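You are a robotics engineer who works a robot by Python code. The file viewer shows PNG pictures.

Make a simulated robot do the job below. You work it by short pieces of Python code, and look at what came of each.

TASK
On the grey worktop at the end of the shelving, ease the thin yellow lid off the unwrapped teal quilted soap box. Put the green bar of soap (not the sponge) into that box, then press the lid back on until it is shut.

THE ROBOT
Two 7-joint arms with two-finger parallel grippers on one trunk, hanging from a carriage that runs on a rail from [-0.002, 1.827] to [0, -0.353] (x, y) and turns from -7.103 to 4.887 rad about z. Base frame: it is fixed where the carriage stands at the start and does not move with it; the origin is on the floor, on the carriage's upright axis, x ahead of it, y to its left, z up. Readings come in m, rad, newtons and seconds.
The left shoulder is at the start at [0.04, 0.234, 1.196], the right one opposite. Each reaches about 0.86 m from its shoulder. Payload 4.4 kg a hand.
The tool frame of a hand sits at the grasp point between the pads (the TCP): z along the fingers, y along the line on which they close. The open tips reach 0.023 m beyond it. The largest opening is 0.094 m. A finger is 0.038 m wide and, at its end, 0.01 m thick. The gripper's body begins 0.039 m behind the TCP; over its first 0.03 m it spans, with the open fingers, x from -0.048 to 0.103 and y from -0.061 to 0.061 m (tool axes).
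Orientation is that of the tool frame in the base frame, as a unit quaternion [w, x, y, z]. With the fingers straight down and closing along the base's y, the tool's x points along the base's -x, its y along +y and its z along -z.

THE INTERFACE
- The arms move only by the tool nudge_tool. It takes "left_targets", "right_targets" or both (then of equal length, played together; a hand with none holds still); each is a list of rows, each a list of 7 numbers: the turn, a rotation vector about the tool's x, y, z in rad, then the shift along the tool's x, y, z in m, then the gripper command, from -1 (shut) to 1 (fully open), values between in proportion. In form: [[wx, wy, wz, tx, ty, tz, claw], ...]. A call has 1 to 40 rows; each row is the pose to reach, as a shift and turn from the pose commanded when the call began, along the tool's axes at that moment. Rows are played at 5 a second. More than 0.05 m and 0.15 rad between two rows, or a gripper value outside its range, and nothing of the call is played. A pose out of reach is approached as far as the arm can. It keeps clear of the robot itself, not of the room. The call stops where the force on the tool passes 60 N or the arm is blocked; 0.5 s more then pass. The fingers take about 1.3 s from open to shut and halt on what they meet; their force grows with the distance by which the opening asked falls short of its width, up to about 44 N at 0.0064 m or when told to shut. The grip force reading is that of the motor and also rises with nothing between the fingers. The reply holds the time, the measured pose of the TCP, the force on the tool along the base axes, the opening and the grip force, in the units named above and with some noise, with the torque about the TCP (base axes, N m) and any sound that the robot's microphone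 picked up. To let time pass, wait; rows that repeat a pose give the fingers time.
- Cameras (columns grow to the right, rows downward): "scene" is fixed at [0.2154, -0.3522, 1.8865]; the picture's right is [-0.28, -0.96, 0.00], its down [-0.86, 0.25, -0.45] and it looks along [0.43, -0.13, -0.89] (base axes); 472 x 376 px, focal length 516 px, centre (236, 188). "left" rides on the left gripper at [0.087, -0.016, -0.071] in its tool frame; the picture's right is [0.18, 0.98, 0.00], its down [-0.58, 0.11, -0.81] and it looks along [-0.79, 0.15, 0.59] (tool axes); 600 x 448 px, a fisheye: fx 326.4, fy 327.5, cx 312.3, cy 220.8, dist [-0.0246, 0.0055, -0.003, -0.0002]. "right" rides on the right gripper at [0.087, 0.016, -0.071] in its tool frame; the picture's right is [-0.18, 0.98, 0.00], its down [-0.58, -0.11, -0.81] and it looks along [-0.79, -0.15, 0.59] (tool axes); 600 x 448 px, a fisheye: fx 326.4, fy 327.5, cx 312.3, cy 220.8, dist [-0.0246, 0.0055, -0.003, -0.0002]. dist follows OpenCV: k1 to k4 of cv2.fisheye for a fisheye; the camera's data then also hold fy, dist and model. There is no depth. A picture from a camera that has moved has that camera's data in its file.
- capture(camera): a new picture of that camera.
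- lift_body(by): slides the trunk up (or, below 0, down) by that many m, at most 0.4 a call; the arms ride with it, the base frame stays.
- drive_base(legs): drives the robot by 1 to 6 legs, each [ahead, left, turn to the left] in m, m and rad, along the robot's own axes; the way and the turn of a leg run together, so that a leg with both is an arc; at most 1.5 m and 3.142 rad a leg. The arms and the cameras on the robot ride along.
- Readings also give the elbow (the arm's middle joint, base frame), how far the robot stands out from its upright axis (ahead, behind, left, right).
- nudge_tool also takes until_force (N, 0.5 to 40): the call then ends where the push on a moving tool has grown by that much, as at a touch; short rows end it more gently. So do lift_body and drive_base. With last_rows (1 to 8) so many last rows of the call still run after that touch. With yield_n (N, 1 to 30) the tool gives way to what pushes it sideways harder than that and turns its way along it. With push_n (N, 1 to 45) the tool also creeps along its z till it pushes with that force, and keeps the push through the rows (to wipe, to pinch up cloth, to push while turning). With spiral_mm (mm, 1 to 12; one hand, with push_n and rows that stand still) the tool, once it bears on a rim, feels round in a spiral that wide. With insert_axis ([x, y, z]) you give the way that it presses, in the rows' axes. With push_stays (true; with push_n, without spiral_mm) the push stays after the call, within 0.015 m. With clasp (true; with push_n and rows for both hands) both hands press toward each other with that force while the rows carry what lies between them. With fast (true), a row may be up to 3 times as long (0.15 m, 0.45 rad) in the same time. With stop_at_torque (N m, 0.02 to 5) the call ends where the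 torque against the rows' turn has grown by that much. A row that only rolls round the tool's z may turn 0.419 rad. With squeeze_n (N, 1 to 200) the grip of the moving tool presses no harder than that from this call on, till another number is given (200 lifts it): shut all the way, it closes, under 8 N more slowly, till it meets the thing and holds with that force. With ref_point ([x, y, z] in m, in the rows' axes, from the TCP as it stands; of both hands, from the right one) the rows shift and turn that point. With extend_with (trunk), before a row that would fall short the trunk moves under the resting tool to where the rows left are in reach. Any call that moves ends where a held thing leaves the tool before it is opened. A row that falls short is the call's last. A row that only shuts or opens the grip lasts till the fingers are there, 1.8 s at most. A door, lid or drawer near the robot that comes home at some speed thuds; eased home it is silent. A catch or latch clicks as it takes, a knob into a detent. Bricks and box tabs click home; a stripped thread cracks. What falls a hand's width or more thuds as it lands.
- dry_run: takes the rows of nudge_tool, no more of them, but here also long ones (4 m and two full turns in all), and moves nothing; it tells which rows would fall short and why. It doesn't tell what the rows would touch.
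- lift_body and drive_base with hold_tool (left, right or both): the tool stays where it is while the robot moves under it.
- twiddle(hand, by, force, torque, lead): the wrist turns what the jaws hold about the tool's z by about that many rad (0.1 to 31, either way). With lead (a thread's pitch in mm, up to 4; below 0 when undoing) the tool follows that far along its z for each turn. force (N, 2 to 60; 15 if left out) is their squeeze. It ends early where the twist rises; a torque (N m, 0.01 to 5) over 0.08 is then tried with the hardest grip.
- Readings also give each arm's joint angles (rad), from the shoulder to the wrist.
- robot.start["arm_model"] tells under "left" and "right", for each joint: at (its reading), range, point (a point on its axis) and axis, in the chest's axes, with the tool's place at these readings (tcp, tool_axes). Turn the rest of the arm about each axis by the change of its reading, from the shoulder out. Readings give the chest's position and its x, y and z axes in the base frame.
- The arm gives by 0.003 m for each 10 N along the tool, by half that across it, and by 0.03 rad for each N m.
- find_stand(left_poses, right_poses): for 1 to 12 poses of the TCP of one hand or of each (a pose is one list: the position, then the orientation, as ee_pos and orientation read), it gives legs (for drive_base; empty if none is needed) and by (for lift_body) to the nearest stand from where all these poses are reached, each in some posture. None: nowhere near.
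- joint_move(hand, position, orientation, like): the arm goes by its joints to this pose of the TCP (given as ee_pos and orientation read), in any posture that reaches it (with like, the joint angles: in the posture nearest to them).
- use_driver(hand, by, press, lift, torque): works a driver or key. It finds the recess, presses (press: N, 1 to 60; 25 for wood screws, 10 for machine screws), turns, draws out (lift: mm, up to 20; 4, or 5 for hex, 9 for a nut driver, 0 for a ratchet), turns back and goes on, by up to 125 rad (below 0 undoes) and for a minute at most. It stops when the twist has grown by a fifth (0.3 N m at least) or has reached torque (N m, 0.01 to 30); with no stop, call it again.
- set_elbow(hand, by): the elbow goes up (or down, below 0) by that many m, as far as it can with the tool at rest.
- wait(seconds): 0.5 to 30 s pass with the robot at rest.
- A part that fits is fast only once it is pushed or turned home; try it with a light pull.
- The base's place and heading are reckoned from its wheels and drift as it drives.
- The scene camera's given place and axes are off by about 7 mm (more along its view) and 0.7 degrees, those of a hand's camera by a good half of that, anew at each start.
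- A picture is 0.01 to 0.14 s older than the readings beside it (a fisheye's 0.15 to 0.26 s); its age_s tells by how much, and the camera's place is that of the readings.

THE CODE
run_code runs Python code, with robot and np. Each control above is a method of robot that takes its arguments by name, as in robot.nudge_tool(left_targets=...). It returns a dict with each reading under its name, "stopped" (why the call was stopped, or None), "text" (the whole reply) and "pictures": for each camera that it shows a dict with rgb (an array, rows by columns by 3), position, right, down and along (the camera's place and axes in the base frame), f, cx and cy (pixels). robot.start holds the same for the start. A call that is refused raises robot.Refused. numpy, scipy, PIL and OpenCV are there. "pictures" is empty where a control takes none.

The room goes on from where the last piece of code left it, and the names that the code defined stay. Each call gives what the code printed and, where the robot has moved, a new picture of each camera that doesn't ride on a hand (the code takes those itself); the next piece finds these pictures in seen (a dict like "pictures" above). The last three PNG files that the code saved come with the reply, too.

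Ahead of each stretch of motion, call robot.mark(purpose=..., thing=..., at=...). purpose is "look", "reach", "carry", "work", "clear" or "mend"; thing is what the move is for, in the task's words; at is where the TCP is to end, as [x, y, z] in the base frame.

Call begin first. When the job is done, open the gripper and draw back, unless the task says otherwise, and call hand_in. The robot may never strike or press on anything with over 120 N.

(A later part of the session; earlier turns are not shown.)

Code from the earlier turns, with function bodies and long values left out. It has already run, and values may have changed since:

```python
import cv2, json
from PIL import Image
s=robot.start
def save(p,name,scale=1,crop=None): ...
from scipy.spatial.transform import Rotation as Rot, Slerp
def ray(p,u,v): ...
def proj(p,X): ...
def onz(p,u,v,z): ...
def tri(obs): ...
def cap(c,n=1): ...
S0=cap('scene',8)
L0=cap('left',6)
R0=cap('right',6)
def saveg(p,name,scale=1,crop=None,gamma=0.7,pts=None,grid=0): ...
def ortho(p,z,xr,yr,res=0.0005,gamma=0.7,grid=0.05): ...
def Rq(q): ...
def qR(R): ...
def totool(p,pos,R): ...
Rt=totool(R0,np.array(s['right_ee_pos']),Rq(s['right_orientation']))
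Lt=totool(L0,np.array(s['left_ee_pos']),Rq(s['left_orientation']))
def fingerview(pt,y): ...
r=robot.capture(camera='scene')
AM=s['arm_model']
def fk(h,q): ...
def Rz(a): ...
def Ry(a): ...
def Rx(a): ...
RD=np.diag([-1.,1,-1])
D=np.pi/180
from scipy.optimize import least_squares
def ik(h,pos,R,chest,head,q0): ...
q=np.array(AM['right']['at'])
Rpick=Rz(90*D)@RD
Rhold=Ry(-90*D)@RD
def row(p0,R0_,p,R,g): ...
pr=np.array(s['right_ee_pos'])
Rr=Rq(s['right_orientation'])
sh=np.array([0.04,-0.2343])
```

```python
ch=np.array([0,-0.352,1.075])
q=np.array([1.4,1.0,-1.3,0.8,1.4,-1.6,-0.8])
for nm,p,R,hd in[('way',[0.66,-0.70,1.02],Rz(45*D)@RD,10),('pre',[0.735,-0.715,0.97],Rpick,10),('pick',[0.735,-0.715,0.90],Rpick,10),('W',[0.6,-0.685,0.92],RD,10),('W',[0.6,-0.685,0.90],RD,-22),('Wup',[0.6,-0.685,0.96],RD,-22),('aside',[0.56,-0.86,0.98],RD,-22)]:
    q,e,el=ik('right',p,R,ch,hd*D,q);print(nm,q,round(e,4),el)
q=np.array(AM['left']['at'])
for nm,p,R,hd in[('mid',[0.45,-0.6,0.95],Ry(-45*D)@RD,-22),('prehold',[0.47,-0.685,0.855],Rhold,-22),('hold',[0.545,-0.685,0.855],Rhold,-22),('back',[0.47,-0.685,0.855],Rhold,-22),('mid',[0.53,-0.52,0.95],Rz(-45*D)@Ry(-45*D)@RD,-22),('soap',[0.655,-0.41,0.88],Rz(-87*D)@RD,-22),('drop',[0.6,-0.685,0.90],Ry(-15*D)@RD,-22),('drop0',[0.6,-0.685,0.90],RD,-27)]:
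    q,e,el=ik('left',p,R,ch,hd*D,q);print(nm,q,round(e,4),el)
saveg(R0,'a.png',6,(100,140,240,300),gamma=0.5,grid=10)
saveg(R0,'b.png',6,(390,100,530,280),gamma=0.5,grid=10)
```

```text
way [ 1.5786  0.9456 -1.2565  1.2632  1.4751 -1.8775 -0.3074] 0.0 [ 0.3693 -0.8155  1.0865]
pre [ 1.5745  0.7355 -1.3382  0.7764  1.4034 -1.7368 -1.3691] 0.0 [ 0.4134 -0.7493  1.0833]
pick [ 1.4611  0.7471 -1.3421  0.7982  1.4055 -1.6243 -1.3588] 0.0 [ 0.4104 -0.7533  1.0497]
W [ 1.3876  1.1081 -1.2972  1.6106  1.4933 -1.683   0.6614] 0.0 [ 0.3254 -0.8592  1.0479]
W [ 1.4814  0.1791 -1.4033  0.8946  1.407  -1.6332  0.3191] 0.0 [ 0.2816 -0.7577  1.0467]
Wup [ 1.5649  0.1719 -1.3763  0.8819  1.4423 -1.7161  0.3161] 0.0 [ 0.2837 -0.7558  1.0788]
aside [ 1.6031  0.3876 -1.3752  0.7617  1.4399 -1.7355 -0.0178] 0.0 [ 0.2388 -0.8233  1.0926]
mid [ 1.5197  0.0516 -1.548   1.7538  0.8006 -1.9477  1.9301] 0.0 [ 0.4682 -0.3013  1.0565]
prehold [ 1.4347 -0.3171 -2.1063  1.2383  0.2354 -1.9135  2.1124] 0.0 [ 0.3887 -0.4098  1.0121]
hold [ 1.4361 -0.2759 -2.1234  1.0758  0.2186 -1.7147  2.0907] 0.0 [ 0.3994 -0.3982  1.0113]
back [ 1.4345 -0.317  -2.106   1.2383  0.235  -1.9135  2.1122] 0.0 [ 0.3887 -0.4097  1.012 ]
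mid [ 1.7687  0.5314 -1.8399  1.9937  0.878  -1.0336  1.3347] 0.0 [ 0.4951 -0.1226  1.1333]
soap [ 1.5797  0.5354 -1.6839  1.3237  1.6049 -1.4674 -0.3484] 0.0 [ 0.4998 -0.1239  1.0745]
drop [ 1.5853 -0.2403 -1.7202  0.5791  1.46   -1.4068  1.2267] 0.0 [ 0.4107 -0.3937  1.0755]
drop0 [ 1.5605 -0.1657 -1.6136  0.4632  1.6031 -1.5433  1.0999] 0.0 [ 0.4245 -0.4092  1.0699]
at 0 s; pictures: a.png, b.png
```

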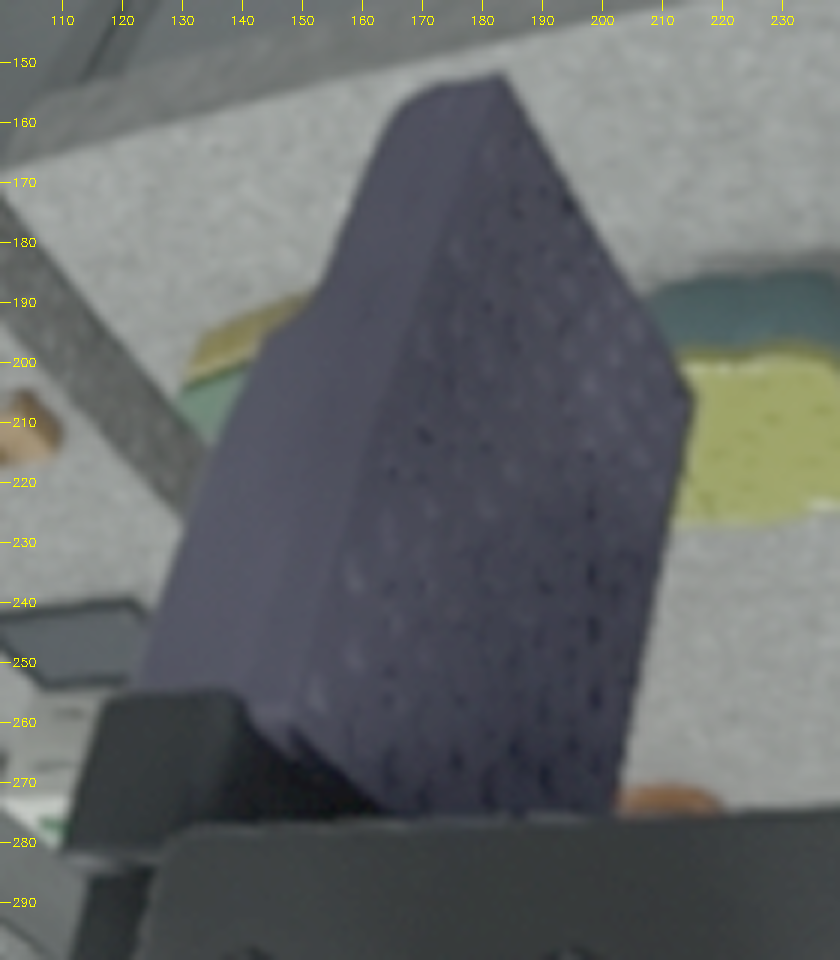

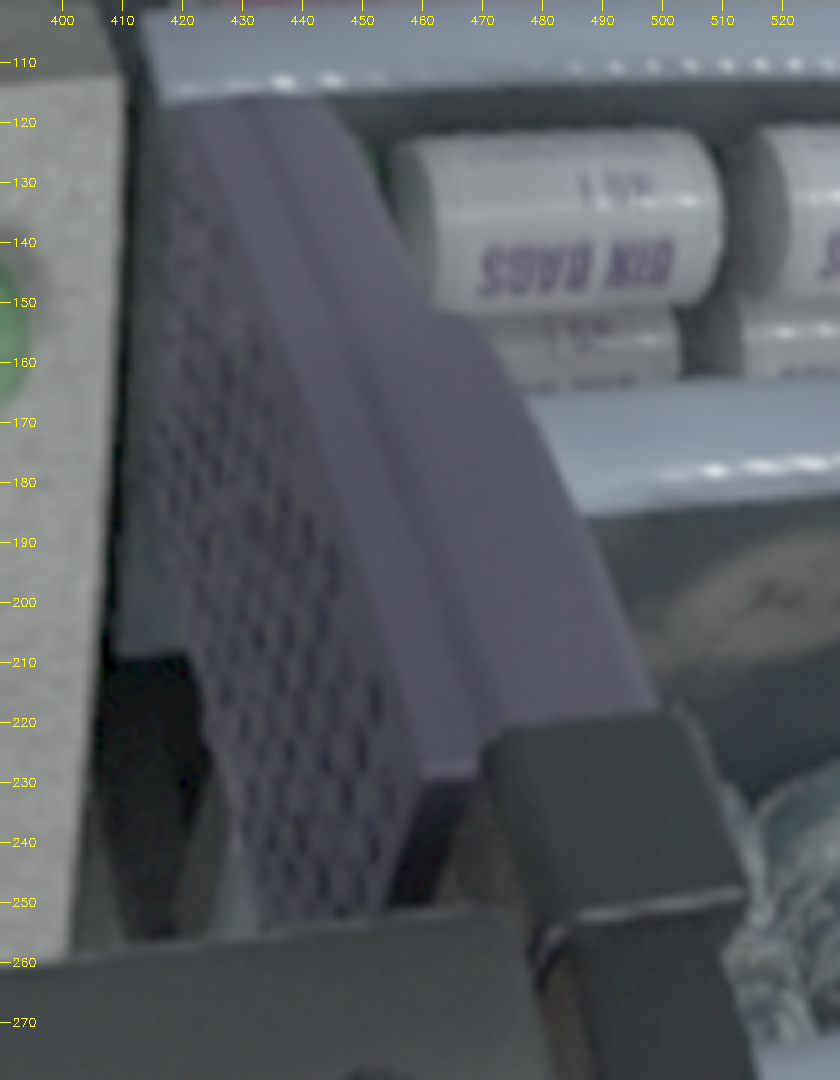

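```python
NOM={}
for h,pt,sg in(('right',Rt,1),('left',Lt,-1)):
    M=np.c_[pt['right'],pt['down'],pt['along']];U,_,V=np.linalg.svd(M)
    NOM[h]=(np.array([0.0874,0.0163*sg,-0.0712]),U@V)
def camtool(h,c):
    p=dict(R0);M=NOM[h][1]@Rot.from_rotvec(c[3:6]).as_matrix()
    p['position']=NOM[h][0]+c[:3];p['right'],p['down'],p['along']=M.T
    return p
def linedist(p,A,B,uv):
    o,d=ray(p,*uv);n=np.cross(np.array(A)-o,np.array(B)-o);n/=np.linalg.norm(n);return 326*(n@d)
def padres_R(c,zb):
    p=camtool('right',c)
    X=[[.019,-.047,.023],[-.019,-.047,.023],[.019,-.047,zb],[.019,.047,.023],[.019,.047,zb]]
    uv=[[183.3,151.3],[215.8,205.5],[148.5,261.3],[417.5,116.7],[460,229.5]]
    r=list((proj(p,np.array(X))-uv).ravel())
    r+=[linedist(p,[-.019,-.047,0],[-.019,-.047,1],(202,275)),linedist(p,[-.019,.047,0],[-.019,.047,1],(433.3,255)),linedist(p,[-.019,.047,0],[-.019,.047,1],(421.3,208.5))]
    return np.array(r)
o=least_squares(lambda c:np.r_[padres_R(c,c[6])/0.7,c[:3]/0.003,c[3:6]/(0.4*D)],np.r_[np.zeros(6),-0.028],x_scale=0.001)
print(o.x,o.fun);CAL={'right':o.x[:6].copy()}
def show(r,h=('left','right')):
    global last
    last=r
    print('stopped:',r['stopped'])
    print('\n'.join(l for l in r['text'].split('\n') if not any(l.startswith(x) for x in ('left','right') if x not in h)))
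robot.mark(purpose='reach',thing='thin yellow lid of the teal soap box',at=[0.735,-0.715,0.90])
r=robot.drive_base(legs=[[0,-0.352,0],[0,0,0.175]]);show(r)
r=robot.lift_body(by=-0.12);show(r)
R1=cap('right',6);L1=cap('left',6);r1=r
saveg(R1,'a.png',2,grid=20);saveg(L1,'b.png',2,grid=20)
```

```text
[ 0.0048  0.0026 -0.0026 -0.003   0.0155  0.0012 -0.0282] [-0.7388 -0.7366  1.4939  2.2507 -1.5715 -0.9403  1.6416 -2.0904  0.0641
  0.4486 -3.0098  2.2315  1.0442  1.6072  0.8814 -0.8677 -0.4318  2.2146
  0.1783]
stopped: None
time_s: 3.1
left_ee_pos: [0.4419, -0.27, 1.1478]
left_orientation: [0.0, -0.09, 0.996, 0.0]
left_force: [0.1, -0.4, 0.0]
left_torque: [-0.02, -0.03, 0.01]
left_gripper_width: 0.0941
left_grip_force: 0.0
left_joint angles: [1.468, 0.23, -1.119, 1.799, 1.567, -2.011, 1.548]
left_elbow: [0.3546, 0.01, 1.1746]
right_ee_pos: [0.4129, -0.7353, 1.2063]
right_orientation: [0.0, -0.091, 0.996, -0.001]
right_force: [0.0, 0.4, -0.2]
right_torque: [0.02, -0.01, 0.02]
right_gripper_width: 0.0942
right_grip_force: 0.1
right_joint angles: [0.234, 2.012, -0.012, 2.089, 2.059, -1.557, 0.459]
right_elbow: [0.1376, -0.9084, 1.3599]
trunk travel left (down, up): [-0.333, 0.437]
robot x, y, heading: [0.001, -0.3501, 0.181]
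stands out: [0.497, 0.094, 0.36, 0.655]
chest position: [0.0001, -0.3514, 1.1952]
chest axes: [[0.9838, 0.179, -0.0001], [-0.179, 0.9838, -0.0002], [0.0, 0.0002, 1.0]]
stopped: None
time_s: 5.2
left_ee_pos: [0.4436, -0.2692, 1.0286]
left_orientation: [0.0, -0.09, 0.996, 0.0]
left_force: [0.5, 0.7, 0.2]
left_torque: [-0.03, -0.01, 0.02]
left_gripper_width: 0.0941
left_grip_force: 0.0
left_joint angles: [1.466, 0.229, -1.117, 1.799, 1.566, -2.012, 1.548]
left_elbow: [0.3498, 0.0124, 1.0541]
right_ee_pos: [0.4147, -0.735, 1.0878]
right_orientation: [0.0, -0.091, 0.996, 0.0]
right_force: [-0.3, 0.3, -0.9]
right_torque: [-0.02, 0.02, 0.0]
right_gripper_width: 0.0942
right_grip_force: 0.0
right_joint angles: [0.234, 2.009, -0.012, 2.089, 2.058, -1.559, 0.459]
right_elbow: [0.1338, -0.9072, 1.2376]
trunk travel left (down, up): [-0.213, 0.557]
robot x, y, heading: [0.001, -0.35, 0.181]
stands out: [0.497, 0.094, 0.359, 0.655]
chest position: [0.0003, -0.3492, 1.0769]
chest axes: [[0.9838, 0.1793, 0.0002], [-0.1793, 0.9838, -0.0001], [-0.0002, 0.0, 1.0]]
at 5 s; pictures: scene, a.png, b.png
```

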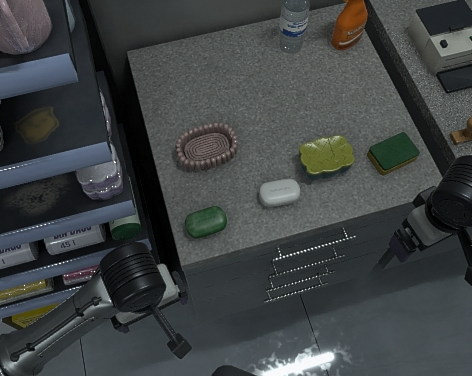

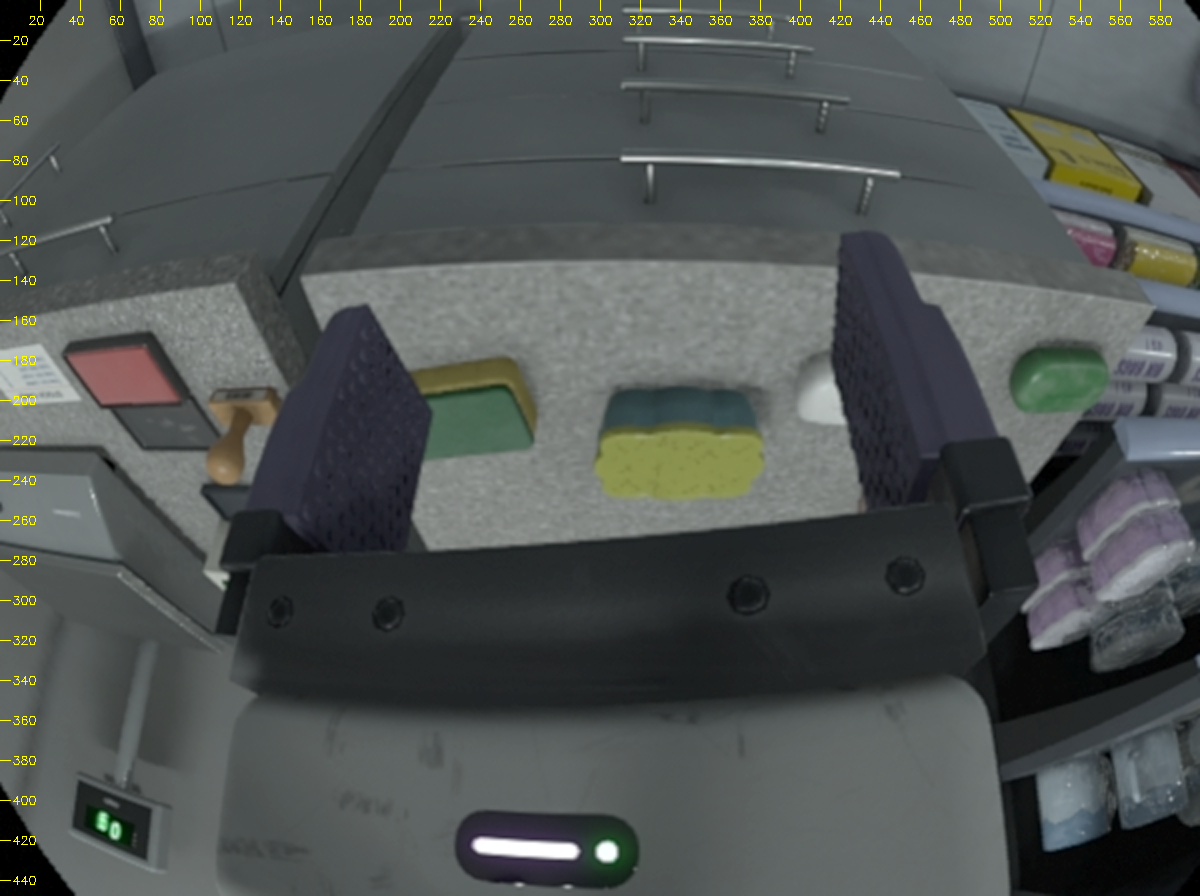

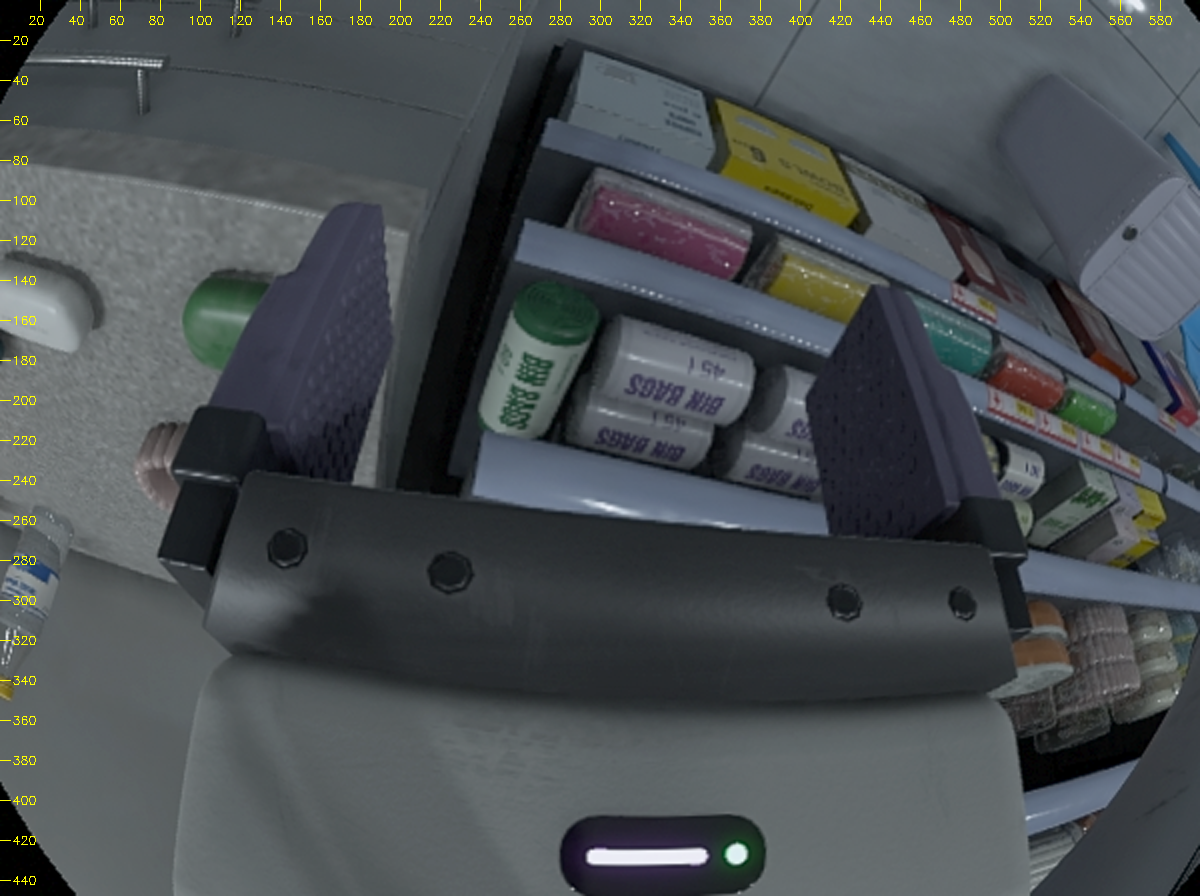

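```python
saveg(R1,'a.png',10,(285,180,395,260),grid=10)
robot.mark(purpose='reach',thing='thin yellow lid of the teal soap box',at=[0.735,-0.715,0.90])
r=robot.joint_move(hand='right',position=[0.655,-0.735,1.01],orientation=qR(Rz(45*D)@RD),like=[1.5786,0.9456,-1.2565,1.2632,1.4751,-1.8775,-0.3074]);show(r)
R2=cap('right',8);r2=r
saveg(R2,'b.png',2,grid=20)
```

```text
stopped: None
time_s: 8.8
left_ee_pos: [0.4418, -0.2708, 1.0283]
left_orientation: [0.0, -0.09, 0.996, 0.0]
left_force: [-0.3, -0.5, -0.5]
left_torque: [0.05, 0.0, 0.0]
left_gripper_width: 0.0941
left_grip_force: 0.0
left_joint angles: [1.463, 0.227, -1.114, 1.801, 1.562, -2.016, 1.548]
left_elbow: [0.3513, 0.0106, 1.048]
right_ee_pos: [0.6564, -0.7329, 1.0104]
right_orientation: [-0.001, -0.382, 0.924, 0.0]
right_force: [-0.1, 0.6, -0.2]
right_torque: [0.0, -0.01, -0.02]
right_gripper_width: 0.0942
right_grip_force: 0.0
right_joint angles: [1.59, 1.019, -1.311, 1.257, 1.494, -1.84, -0.375]
right_elbow: [0.3568, -0.8303, 1.0908]
trunk travel left (down, up): [-0.213, 0.557]
robot x, y, heading: [0.001, -0.35, 0.181]
stands out: [0.626, 0.094, 0.359, 0.609]
chest position: [0.0001, -0.3491, 1.0764]
chest axes: [[0.9838, 0.1793, 0.0], [-0.1793, 0.9838, 0.0], [0.0, 0.0, 1.0]]
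at 9 s; pictures: scene, a.png, b.png
```

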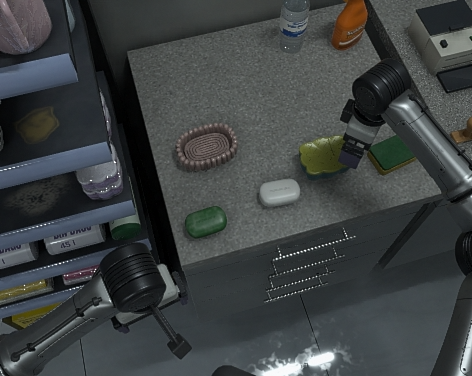

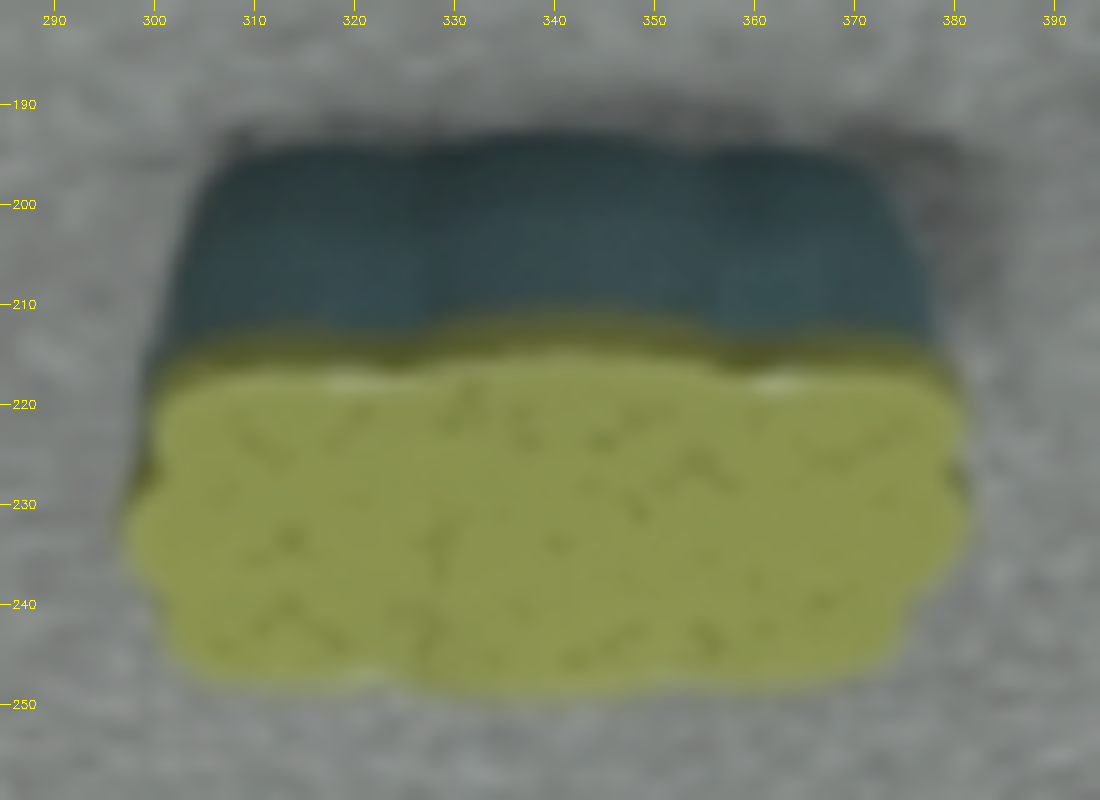

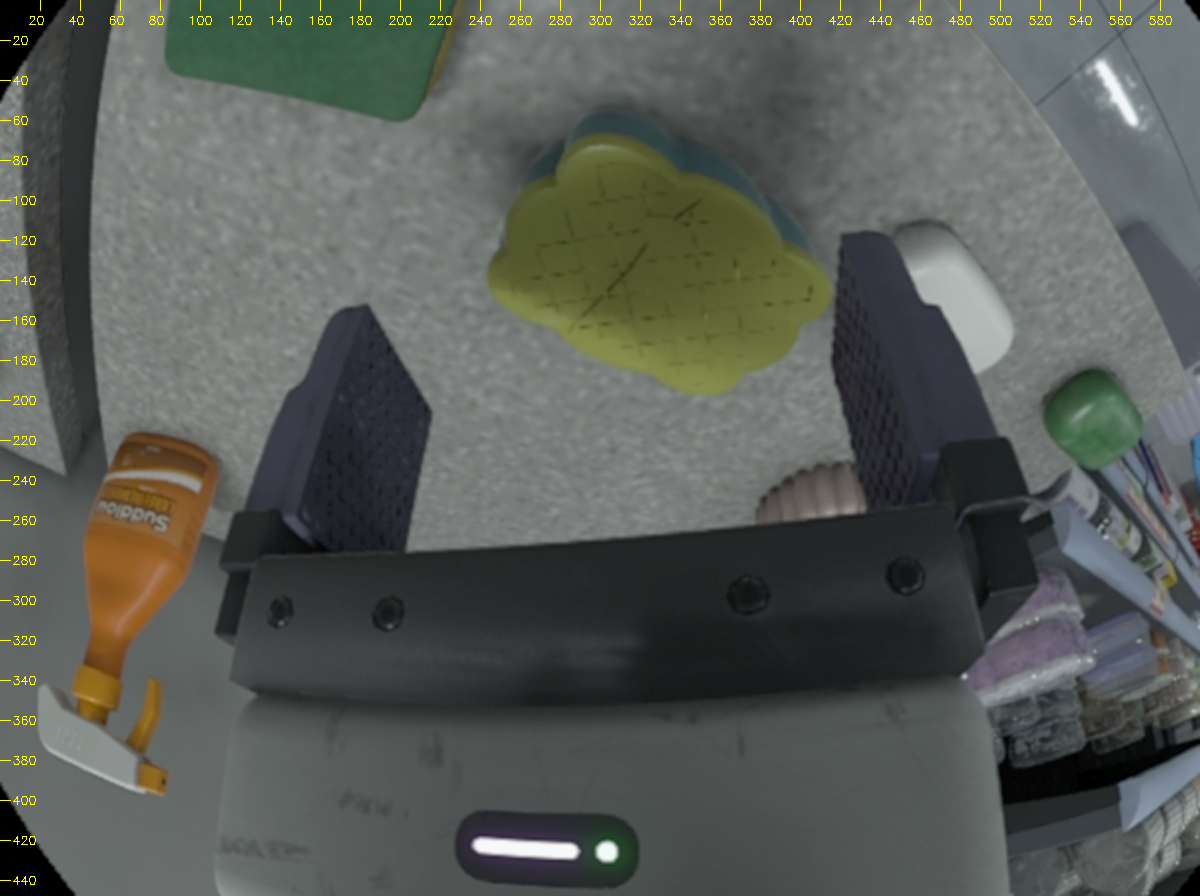

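```python
for h,sg in(('right',1),('left',-1)):
    rt=np.array([-0.1837*sg,0.983,0]);rt/=np.linalg.norm(rt)
    al=np.array([-0.793,-0.1485*sg,0.5909]);al-=rt*(al@rt);al/=np.linalg.norm(al)
    NOM[h]=(np.array([0.0873,0.0163*sg,-0.0711]),np.c_[rt,np.cross(al,rt),al])
def toolpose(p,h):
    M=np.c_[p['right'],p['down'],p['along']];U,_,V=np.linalg.svd(M);M=U@V
    R=M@NOM[h][1].T;return p['position']-R@NOM[h][0],R
def fix(p,h,c=None,d=None):
    c=CAL[h] if c is None else c
    t,R=toolpose(p,h)
    if d is not None: t=t+d[:3];R=Rot.from_rotvec(d[3:]).as_matrix()@R
    ct=camtool(h,c);q=dict(p);q['position']=t+R@ct['position']
    for k in('right','down','along'): q[k]=R@ct[k]
    return q
print(toolpose(R2,'right'),r2['right_ee_pos'],toolpose(R1,'right')[0],r1['right_ee_pos'])
for i in range(3): print(toolpose(cap('right'),'right')[0])
F1,F2=fix(R1,'right'),fix(R2,'right')
for a,b in[((325,217),(339,90)),((358,217),(390,122.5)),((301,227),(279,93)),((378.5,226.5),(399,163)),((322,246),(275,164)),((334,246),(286,158))]:
    print(tri([(F1,*a),(F2,*b)]))
saveg(R2,'a.png',6,(230,40,430,210),grid=10)
Image.fromarray(np.hstack([ortho(F,0.875,(0.67,0.81),(-0.80,-0.63),0.00025,grid=0.02) for F in(F1,F2)])).save('b.png')
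```

```text
(array([ 0.6548, -0.7336,  1.0102]), array([[-0.7085, -0.7057, -0.0038],
       [-0.7057,  0.7086, -0.0008],
       [ 0.0033,  0.0022, -1.    ]])) [0.6564, -0.7329, 1.0104] [ 0.4144 -0.7341  1.0878] [0.4147, -0.735, 1.0878]
[ 0.6548 -0.7336  1.0102]
[ 0.6548 -0.7336  1.0102]
[ 0.6548 -0.7336  1.0102]
(array([ 0.6491, -0.7119,  0.9156]), [0.0012, 0.0012])
(array([ 0.6486, -0.67  ,  0.9157]), [0.0014, 0.0014])
(array([ 0.6693, -0.7415,  0.9175]), [0.0001, 0.0001])
(array([ 0.671 , -0.6388,  0.9153]), [0.0008, 0.0008])
(array([ 0.7252, -0.7119,  0.9124]), [0.0003, 0.0003])
(array([ 0.7243, -0.6994,  0.9081]), [0.0065, 0.0065])
at 9 s; pictures: a.png, b.png
```

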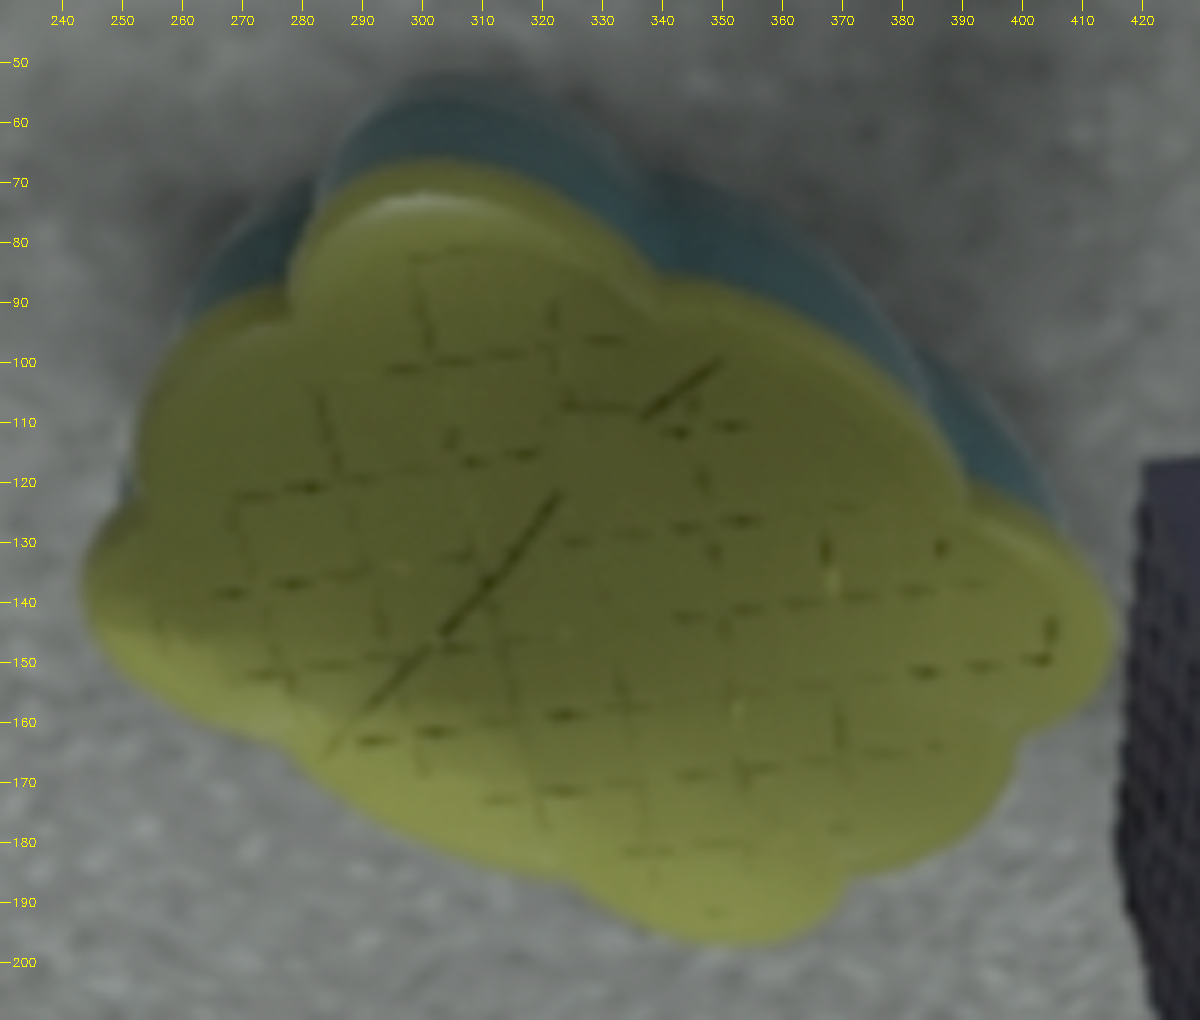

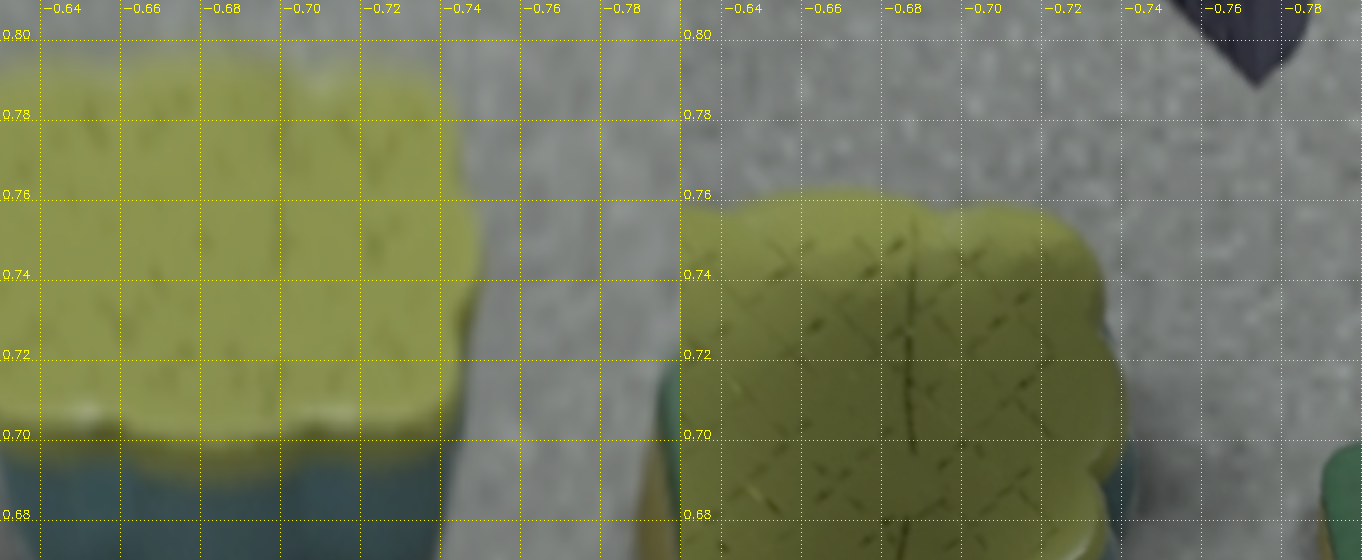

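```python
def rpose(r,h): return np.array(r[h+'_ee_pos']),Rq(r[h+'_orientation'])
def meanpose(p,r,h):
    t,R=toolpose(p,h);t2,R2_=rpose(r,h)
    return (t+t2)/2,Rot.from_matrix([R,R2_]).mean().as_matrix()
VIEWS={'R0':(R0,'right',meanpose(R0,s,'right'),0),'L0':(L0,'left',meanpose(L0,s,'left'),0),
'R1':(R1,'right',meanpose(R1,r1,'right'),1),'L1':(L1,'left',meanpose(L1,r1,'left'),1),'R2':(R2,'right',meanpose(R2,r2,'right'),1)}
OBS={
'n1':{'R1':(325,217),'R2':(339,91),'S':(342,165.5)},
'n2':{'R1':(358,217),'R2':(391,122),'S':(322.5,170.5)},
'n3':{'R1':(301,227),'R2':(279,93),'S':(352,153.5)},
'n4':{'R1':(378.5,226.5),'R2':(399,163),'S':(306,165),'R0':(241.5,206.5)},
'n5':{'R1':(322,246),'R2':(277,164),'S':(329,136.5)},
'n6':{'R1':(353,247.5),'R2':(324,186.5),'S':(311.5,141.5)},
'n7':{'R1':(301,240),'R2':(254,125),'S':(346.5,143)},
'n8':{'R1':(376,239),'R2':(371,186),'S':(301.5,153)},
'tfl':{'S':(182,264),'R0':(410,112.7),'L0':(64,64),'R1':(576,154),'L1':(204,115.5)},
'tfr':{'S':(448.5,191),'R0':(99,169),'R1':(150.5,137)},
'h1':{'R0':(188,112),'R1':(310.5,79),'S':(355.5,236)},
'h2':{'R0':(286,89.5),'R1':(450,87),'L1':(83,31.5),'L0':(22,39.5),'S':(269.5,259.5)},
'c2':{'R0':(84,173.5),'R1':(117,141)},
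'sh':{'L0':(159,82),'R0':(416,117),'L1':(257,130)},
}
def mkcam(p,h,pose,c,d=np.zeros(6),od=np.zeros(3),piv=np.zeros(3)):
    t,R=pose;t=t+d[:3];R=Rot.from_rotvec(d[3:]).as_matrix()@R
    t=Rz(od[2])@(t-piv)+piv+np.r_[od[:2],0];R=Rz(od[2])@R
    ct=camtool(h,c);q=dict(p);q['position']=t+R@ct['position']
    for k in('right','down','along'): q[k]=R@ct[k]
    return q
def scam(c,p=None):
    q=dict(S0 if p is None else p);q['position']=S0['position']+c[:3];R=Rot.from_rotvec(c[3:]).as_matrix()
    for k in('right','down','along'): q[k]=R@S0[k]
    return q
saveg(L1,'a.png',6,(80,90,220,260),gamma=0.5,grid=10)
saveg(L1,'b.png',6,(390,130,530,300),gamma=0.5,grid=10)
def BA(wpad=1.0):
    names=list(VIEWS);pn=list(OBS)
    def cams(x):
        C={'S':scam(x[12:18])}
        for i,n in enumerate(names):
            p,h,pose,st=VIEWS[n]
            C[n]=mkcam(p,h,pose,x[0:6] if h=='right' else x[6:12],x[22+6*i:28+6*i],x[18:21] if st==0 else np.zeros(3))
        return C
    n0=22+6*len(names);x0=np.zeros(n0);x0[21]=-0.028
    C=cams(x0);x0=np.r_[x0,np.concatenate([tri([(C[k],*uv) for k,uv in OBS[n].items()])[0] for n in pn])]
    def f(x):
        C=cams(x);X=x[n0:].reshape(-1,3);r=[]
        for n,Xi in zip(pn,X):
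            for k,uv in OBS[n].items(): r+=list((proj(C[k],Xi)[0]-uv)/0.8)
        r+=list(padres_R(x[:6],x[21])*wpad)
        r+=list(x[:21]/np.r_[[.003]*3,[.4*D]*3,[.003]*3,[.4*D]*3,[.008]*3,[.7*D]*3,.003,.004,.005])
        r+=list(x[22:n0]/np.tile([.0006]*3+[.002]*3,len(names)))
        r.append((X[pn.index('tfl')][2]-X[pn.index('tfr')][2])/0.0005)
        return np.array(r)
    o=least_squares(f,x0,x_scale=0.001,loss='soft_l1',f_scale=2)
    print('cost',o.cost,'R',o.x[:6],'L',o.x[6:12],'S',o.x[12:18],'od',o.x[18:21],sep='\n')
    C=cams(o.x)
    for n,Xi in zip(pn,o.x[n0:].reshape(-1,3)): print(n,Xi,{k:np.round(proj(C[k],Xi)[0]-uv,1).tolist() for k,uv in OBS[n].items()})
    print(padres_R(o.x[:6],o.x[21]))
    return o.x,C
x,C=BA(0.0);x,C=BA(1.0)
```

```text
cost
22.211956432699715
R
[ 0.0047  0.002  -0.0003 -0.      0.0106 -0.0032]
L
[-0.0011  0.0003 -0.0009 -0.0021 -0.0038 -0.0094]
S
[-0.0038  0.0011 -0.0091  0.0026  0.0164  0.006 ]
od
[ 0.001  -0.0006 -0.0011]
n1 [ 0.6514 -0.7135  0.9114] {'R1': [-0.2, -0.0], 'R2': [0.1, 0.0], 'S': [-0.1, -0.1]}
n2 [ 0.65   -0.6713  0.9109] {'R1': [-0.1, -0.9], 'R2': [-0.1, 0.6], 'S': [0.9, 0.4]}
n3 [ 0.6712 -0.7432  0.914 ] {'R1': [0.7, 0.6], 'R2': [-0.2, -0.4], 'S': [-0.3, 0.1]}
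n4 [ 0.6727 -0.6405  0.9112] {'R1': [-0.0, 0.1], 'R2': [-0.0, 0.1], 'S': [0.1, 0.3], 'R0': [0.1, -0.2]}
n5 [ 0.7259 -0.7126  0.91  ] {'R1': [1.4, 1.0], 'R2': [-0.4, -0.5], 'S': [0.0, 0.5]}
n6 [ 0.7251 -0.6703  0.9115] {'R1': [-0.7, 0.0], 'R2': [0.2, 0.0], 'S': [-0.5, -0.0]}
n7 [ 0.7007 -0.744   0.9139] {'R1': [0.5, -0.2], 'R2': [0.0, -0.1], 'S': [0.5, -0.8]}
n8 [ 0.7041 -0.6397  0.9105] {'R1': [-0.9, 0.0], 'R2': [0.2, 0.1], 'S': [-0.7, 0.1]}
tfl [ 0.5485 -0.3345  0.8664] {'S': [-0.6, -0.0], 'R0': [-0.7, 0.4], 'L0': [0.1, -0.3], 'R1': [0.2, -0.7], 'L1': [-0.0, 0.3]}
tfr [ 0.5486 -0.9289  0.8664] {'S': [-0.5, 0.3], 'R0': [-0.4, 0.3], 'R1': [-0.1, 0.1]}
h1 [ 0.5384 -0.7322  0.7653] {'R0': [-0.3, -0.5], 'R1': [0.1, 0.1], 'S': [-0.0, -0.5]}
h2 [ 0.5388 -0.5308  0.7605] {'R0': [1.5, -0.7], 'R1': [-0.2, 0.4], 'L1': [0.4, -0.1], 'L0': [-0.6, 0.2], 'S': [2.1, -0.3]}
c2 [ 0.5539 -0.9868  0.8596] {'R0': [0.1, 0.4], 'R1': [-0.0, -0.2]}
sh [ 0.7016 -0.2706  0.6758] {'L0': [-0.1, 0.8], 'R0': [0.3, 0.0], 'L1': [0.1, -0.7]}
[   0.5046    3.0834    2.4597    5.5141   49.7057 -142.6867    6.0278
    3.0247  -51.4018 -143.5212   -4.0754   -0.8876   -1.7318]
cost
31.207230778066943
R
[ 0.0047  0.0029 -0.0028 -0.0003  0.012  -0.0006]
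L
[-0.0017  0.0006 -0.0023 -0.0038 -0.0043 -0.0087]
S
[-0.0043  0.0013 -0.0081  0.0037  0.0154  0.0046]
od
[ 0.0009 -0.0015 -0.0014]
n1 [ 0.6505 -0.7124  0.9142] {'R1': [-0.2, -0.1], 'R2': [0.1, 0.0], 'S': [-0.1, -0.1]}
n2 [ 0.6491 -0.6703  0.9139] {'R1': [-0.1, -0.9], 'R2': [-0.1, 0.6], 'S': [0.9, 0.4]}
n3 [ 0.6703 -0.7421  0.9168] {'R1': [0.6, 0.6], 'R2': [-0.2, -0.4], 'S': [-0.3, 0.1]}
n4 [ 0.6718 -0.6396  0.9143] {'R1': [-0.1, 0.1], 'R2': [-0.0, 0.1], 'S': [0.1, 0.2], 'R0': [0.1, -0.1]}
n5 [ 0.7249 -0.7116  0.9129] {'R1': [1.3, 1.0], 'R2': [-0.4, -0.5], 'S': [0.0, 0.5]}
n6 [ 0.7241 -0.6694  0.9145] {'R1': [-0.7, -0.0], 'R2': [0.2, 0.1], 'S': [-0.5, -0.0]}
n7 [ 0.6998 -0.7429  0.9167] {'R1': [0.4, -0.2], 'R2': [0.0, -0.1], 'S': [0.5, -0.9]}
n8 [ 0.7032 -0.6388  0.9136] {'R1': [-0.9, -0.0], 'R2': [0.2, 0.1], 'S': [-0.6, 0.1]}
tfl [ 0.5482 -0.3339  0.8698] {'S': [-0.7, 0.1], 'R0': [-0.7, 0.3], 'L0': [0.1, -0.3], 'R1': [0.1, -0.9], 'L1': [-0.0, 0.4]}
tfr [ 0.5471 -0.9266  0.8698] {'S': [-0.5, 0.4], 'R0': [-0.5, 0.4], 'R1': [-0.1, 0.1]}
h1 [ 0.5377 -0.7306  0.7685] {'R0': [-0.3, -0.4], 'R1': [0.1, 0.1], 'S': [-0.1, -0.5]}
h2 [ 0.5387 -0.5293  0.7637] {'R0': [1.7, -0.7], 'R1': [-0.3, 0.5], 'L1': [0.3, -0.2], 'L0': [-0.5, 0.2], 'S': [1.9, -0.3]}
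c2 [ 0.5531 -0.985   0.862 ] {'R0': [0.1, 0.4], 'R1': [-0.0, -0.3]}
sh [ 0.7007 -0.2701  0.6806] {'L0': [-0.2, 0.7], 'R0': [0.2, -0.0], 'L1': [0.1, -0.6]}
[-0.2814 -0.4404  1.2647  1.7674 -1.2817 -0.9414  1.3727 -1.1683 -0.0151
  0.519  -2.096   1.5341  0.6142]
at 9 s; pictures: a.png, b.png
```

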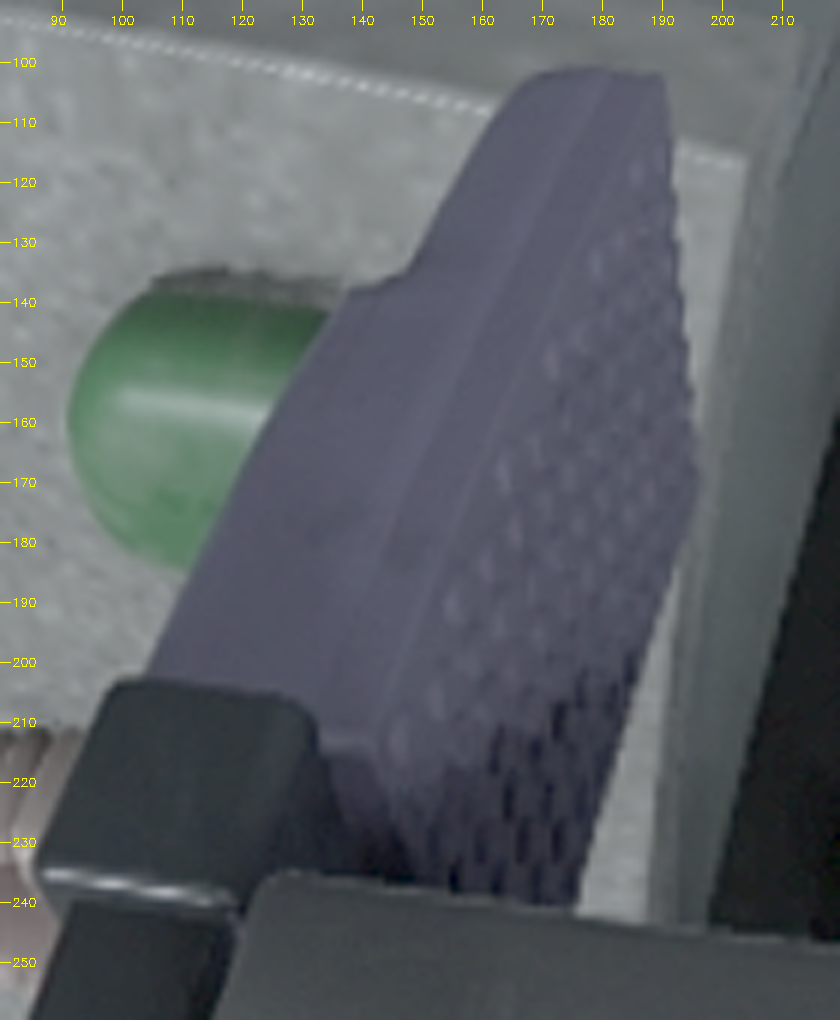

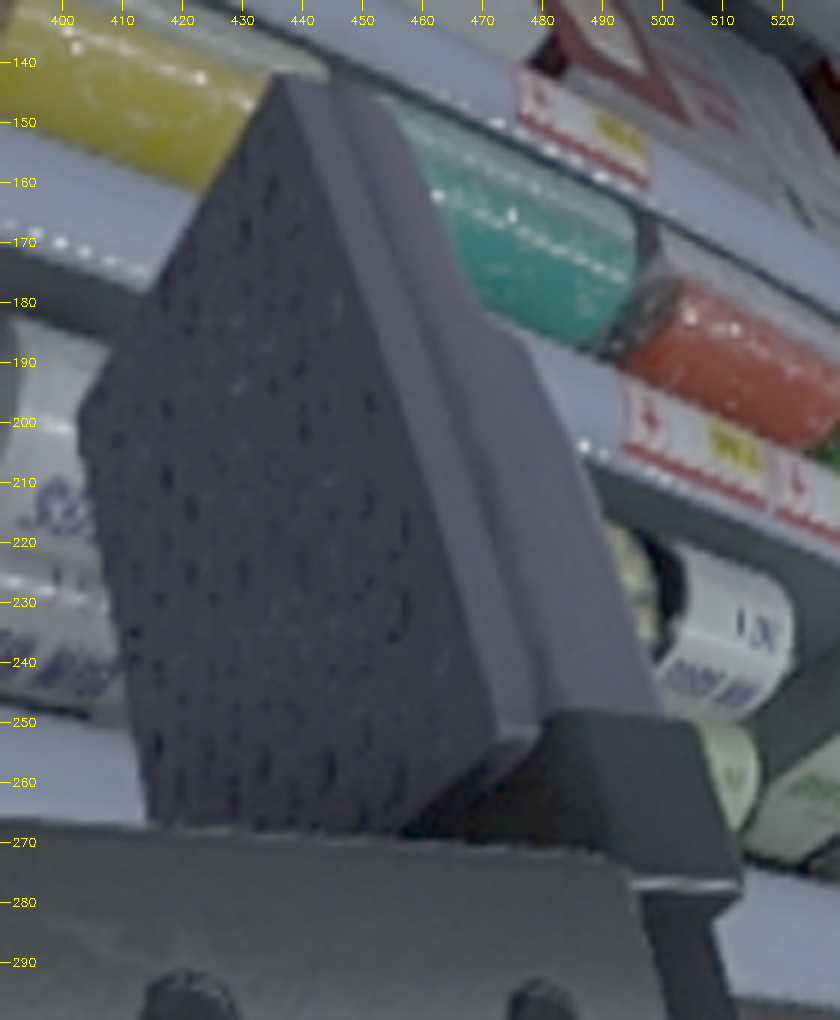

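```python
CAL={'right':x[:6].copy(),'left':x[6:12].copy(),'S':x[12:18].copy()}
CMD={'right':[np.array([0.655,-0.735,1.01]),Rz(45*D)@RD,1.0],'left':[np.array([0.4424,-0.270,1.0285]),Rz(0.1805)@RD,1.0]}
def plan(h,wps,v=0.04,w=0.12,n=None,ease=True):
    """wps: list of (pos,R,grip); returns rows and poses, eased along a path with rounded corners"""
    p0,R0_,g0=CMD[h];W=[(p0,R0_,g0)]+[(np.array(p,float),R,g) for p,R,g in wps]
    L=[max(np.linalg.norm(b[0]-a[0])/v,Rot.from_matrix(a[1].T@b[1]).magnitude()/w,1e-3) for a,b in zip(W,W[1:])]
    T=np.r_[0,np.cumsum(L)]
    if n is None: n=int(np.ceil(T[-1]))+(2 if ease else 0)
    sp=np.ones(n)
    if ease and n>=5: sp[[0,-1]]=0.35;sp[[1,-2]]=0.75
    elif ease and n>=3: sp[[0,-1]]=0.5
    ts=np.minimum(np.cumsum(sp)/sp.sum()*T[-1],T[-1])
    sl=Slerp(T,Rot.from_matrix([a[1] for a in W]))
    ps=np.array([[np.interp(t,T,[a[0][k] for a in W]) for k in range(3)] for t in ts])
    gs=np.interp(ts,T,[a[2] for a in W]);Rs=sl(ts).as_matrix()
    return [[float(z) for z in row(p0,R0_,p,R,g)] for p,R,g in zip(ps,Rs,gs)],list(W[-1])
def move(h,wps,v=0.04,w=0.12,n=None,hold=0,ease=True,quiet=False,**kw):
    rows,end=plan(h,wps,v,w,n,ease);rows+=[rows[-1]]*hold
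    d=robot.dry_run(**{h+'_targets':rows})['text']
    if 'every row is in reach' not in d: raise RuntimeError(d)
    r=robot.nudge_tool(**{h+'_targets':rows},**kw)
    if r['stopped'] is None and 'push_n' not in kw and 'yield_n' not in kw: CMD[h]=end
    else: CMD[h]=[np.array(r[h+'_ee_pos']),end[1],end[2]]
    if not quiet: show(r,(h,))
    else:
        global last;last=r
    return r
r=move('right',[([0.687,-0.691,0.968],Rz(90.3*D)@RD,1)],v=0.025)
R3=cap('right',8);r3=r
print(r['pictures'].keys())
saveg(R3,'b.png',3,(100,0,520,290),grid=20)
```

```text
stopped: None
time_s: 10.9
right_ee_pos: [0.6883, -0.6918, 0.9685]
right_orientation: [0.001, 0.709, -0.706, 0.001]
right_force: [-0.3, -0.1, 0.2]
right_torque: [0.0, 0.0, 0.0]
right_gripper_width: 0.0942
right_grip_force: 0.1
right_joint angles: [1.543, 0.902, -1.349, 1.164, 1.473, -1.747, -1.143]
right_elbow: [0.3824, -0.7995, 1.0775]
right joints allow a turn about the tool's z of: [4.189, -1.745]
trunk travel left (down, up): [-0.213, 0.557]
robot x, y, heading: [0.001, -0.35, 0.181]
stands out: [0.678, 0.094, 0.359, 0.581]
chest position: [-0.0, -0.349, 1.0765]
chest axes: [[0.9838, 0.1793, 0.0], [-0.1793, 0.9838, 0.0001], [0.0, -0.0001, 1.0]]
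dict_keys([])
at 11 s; pictures: scene, b.png
```

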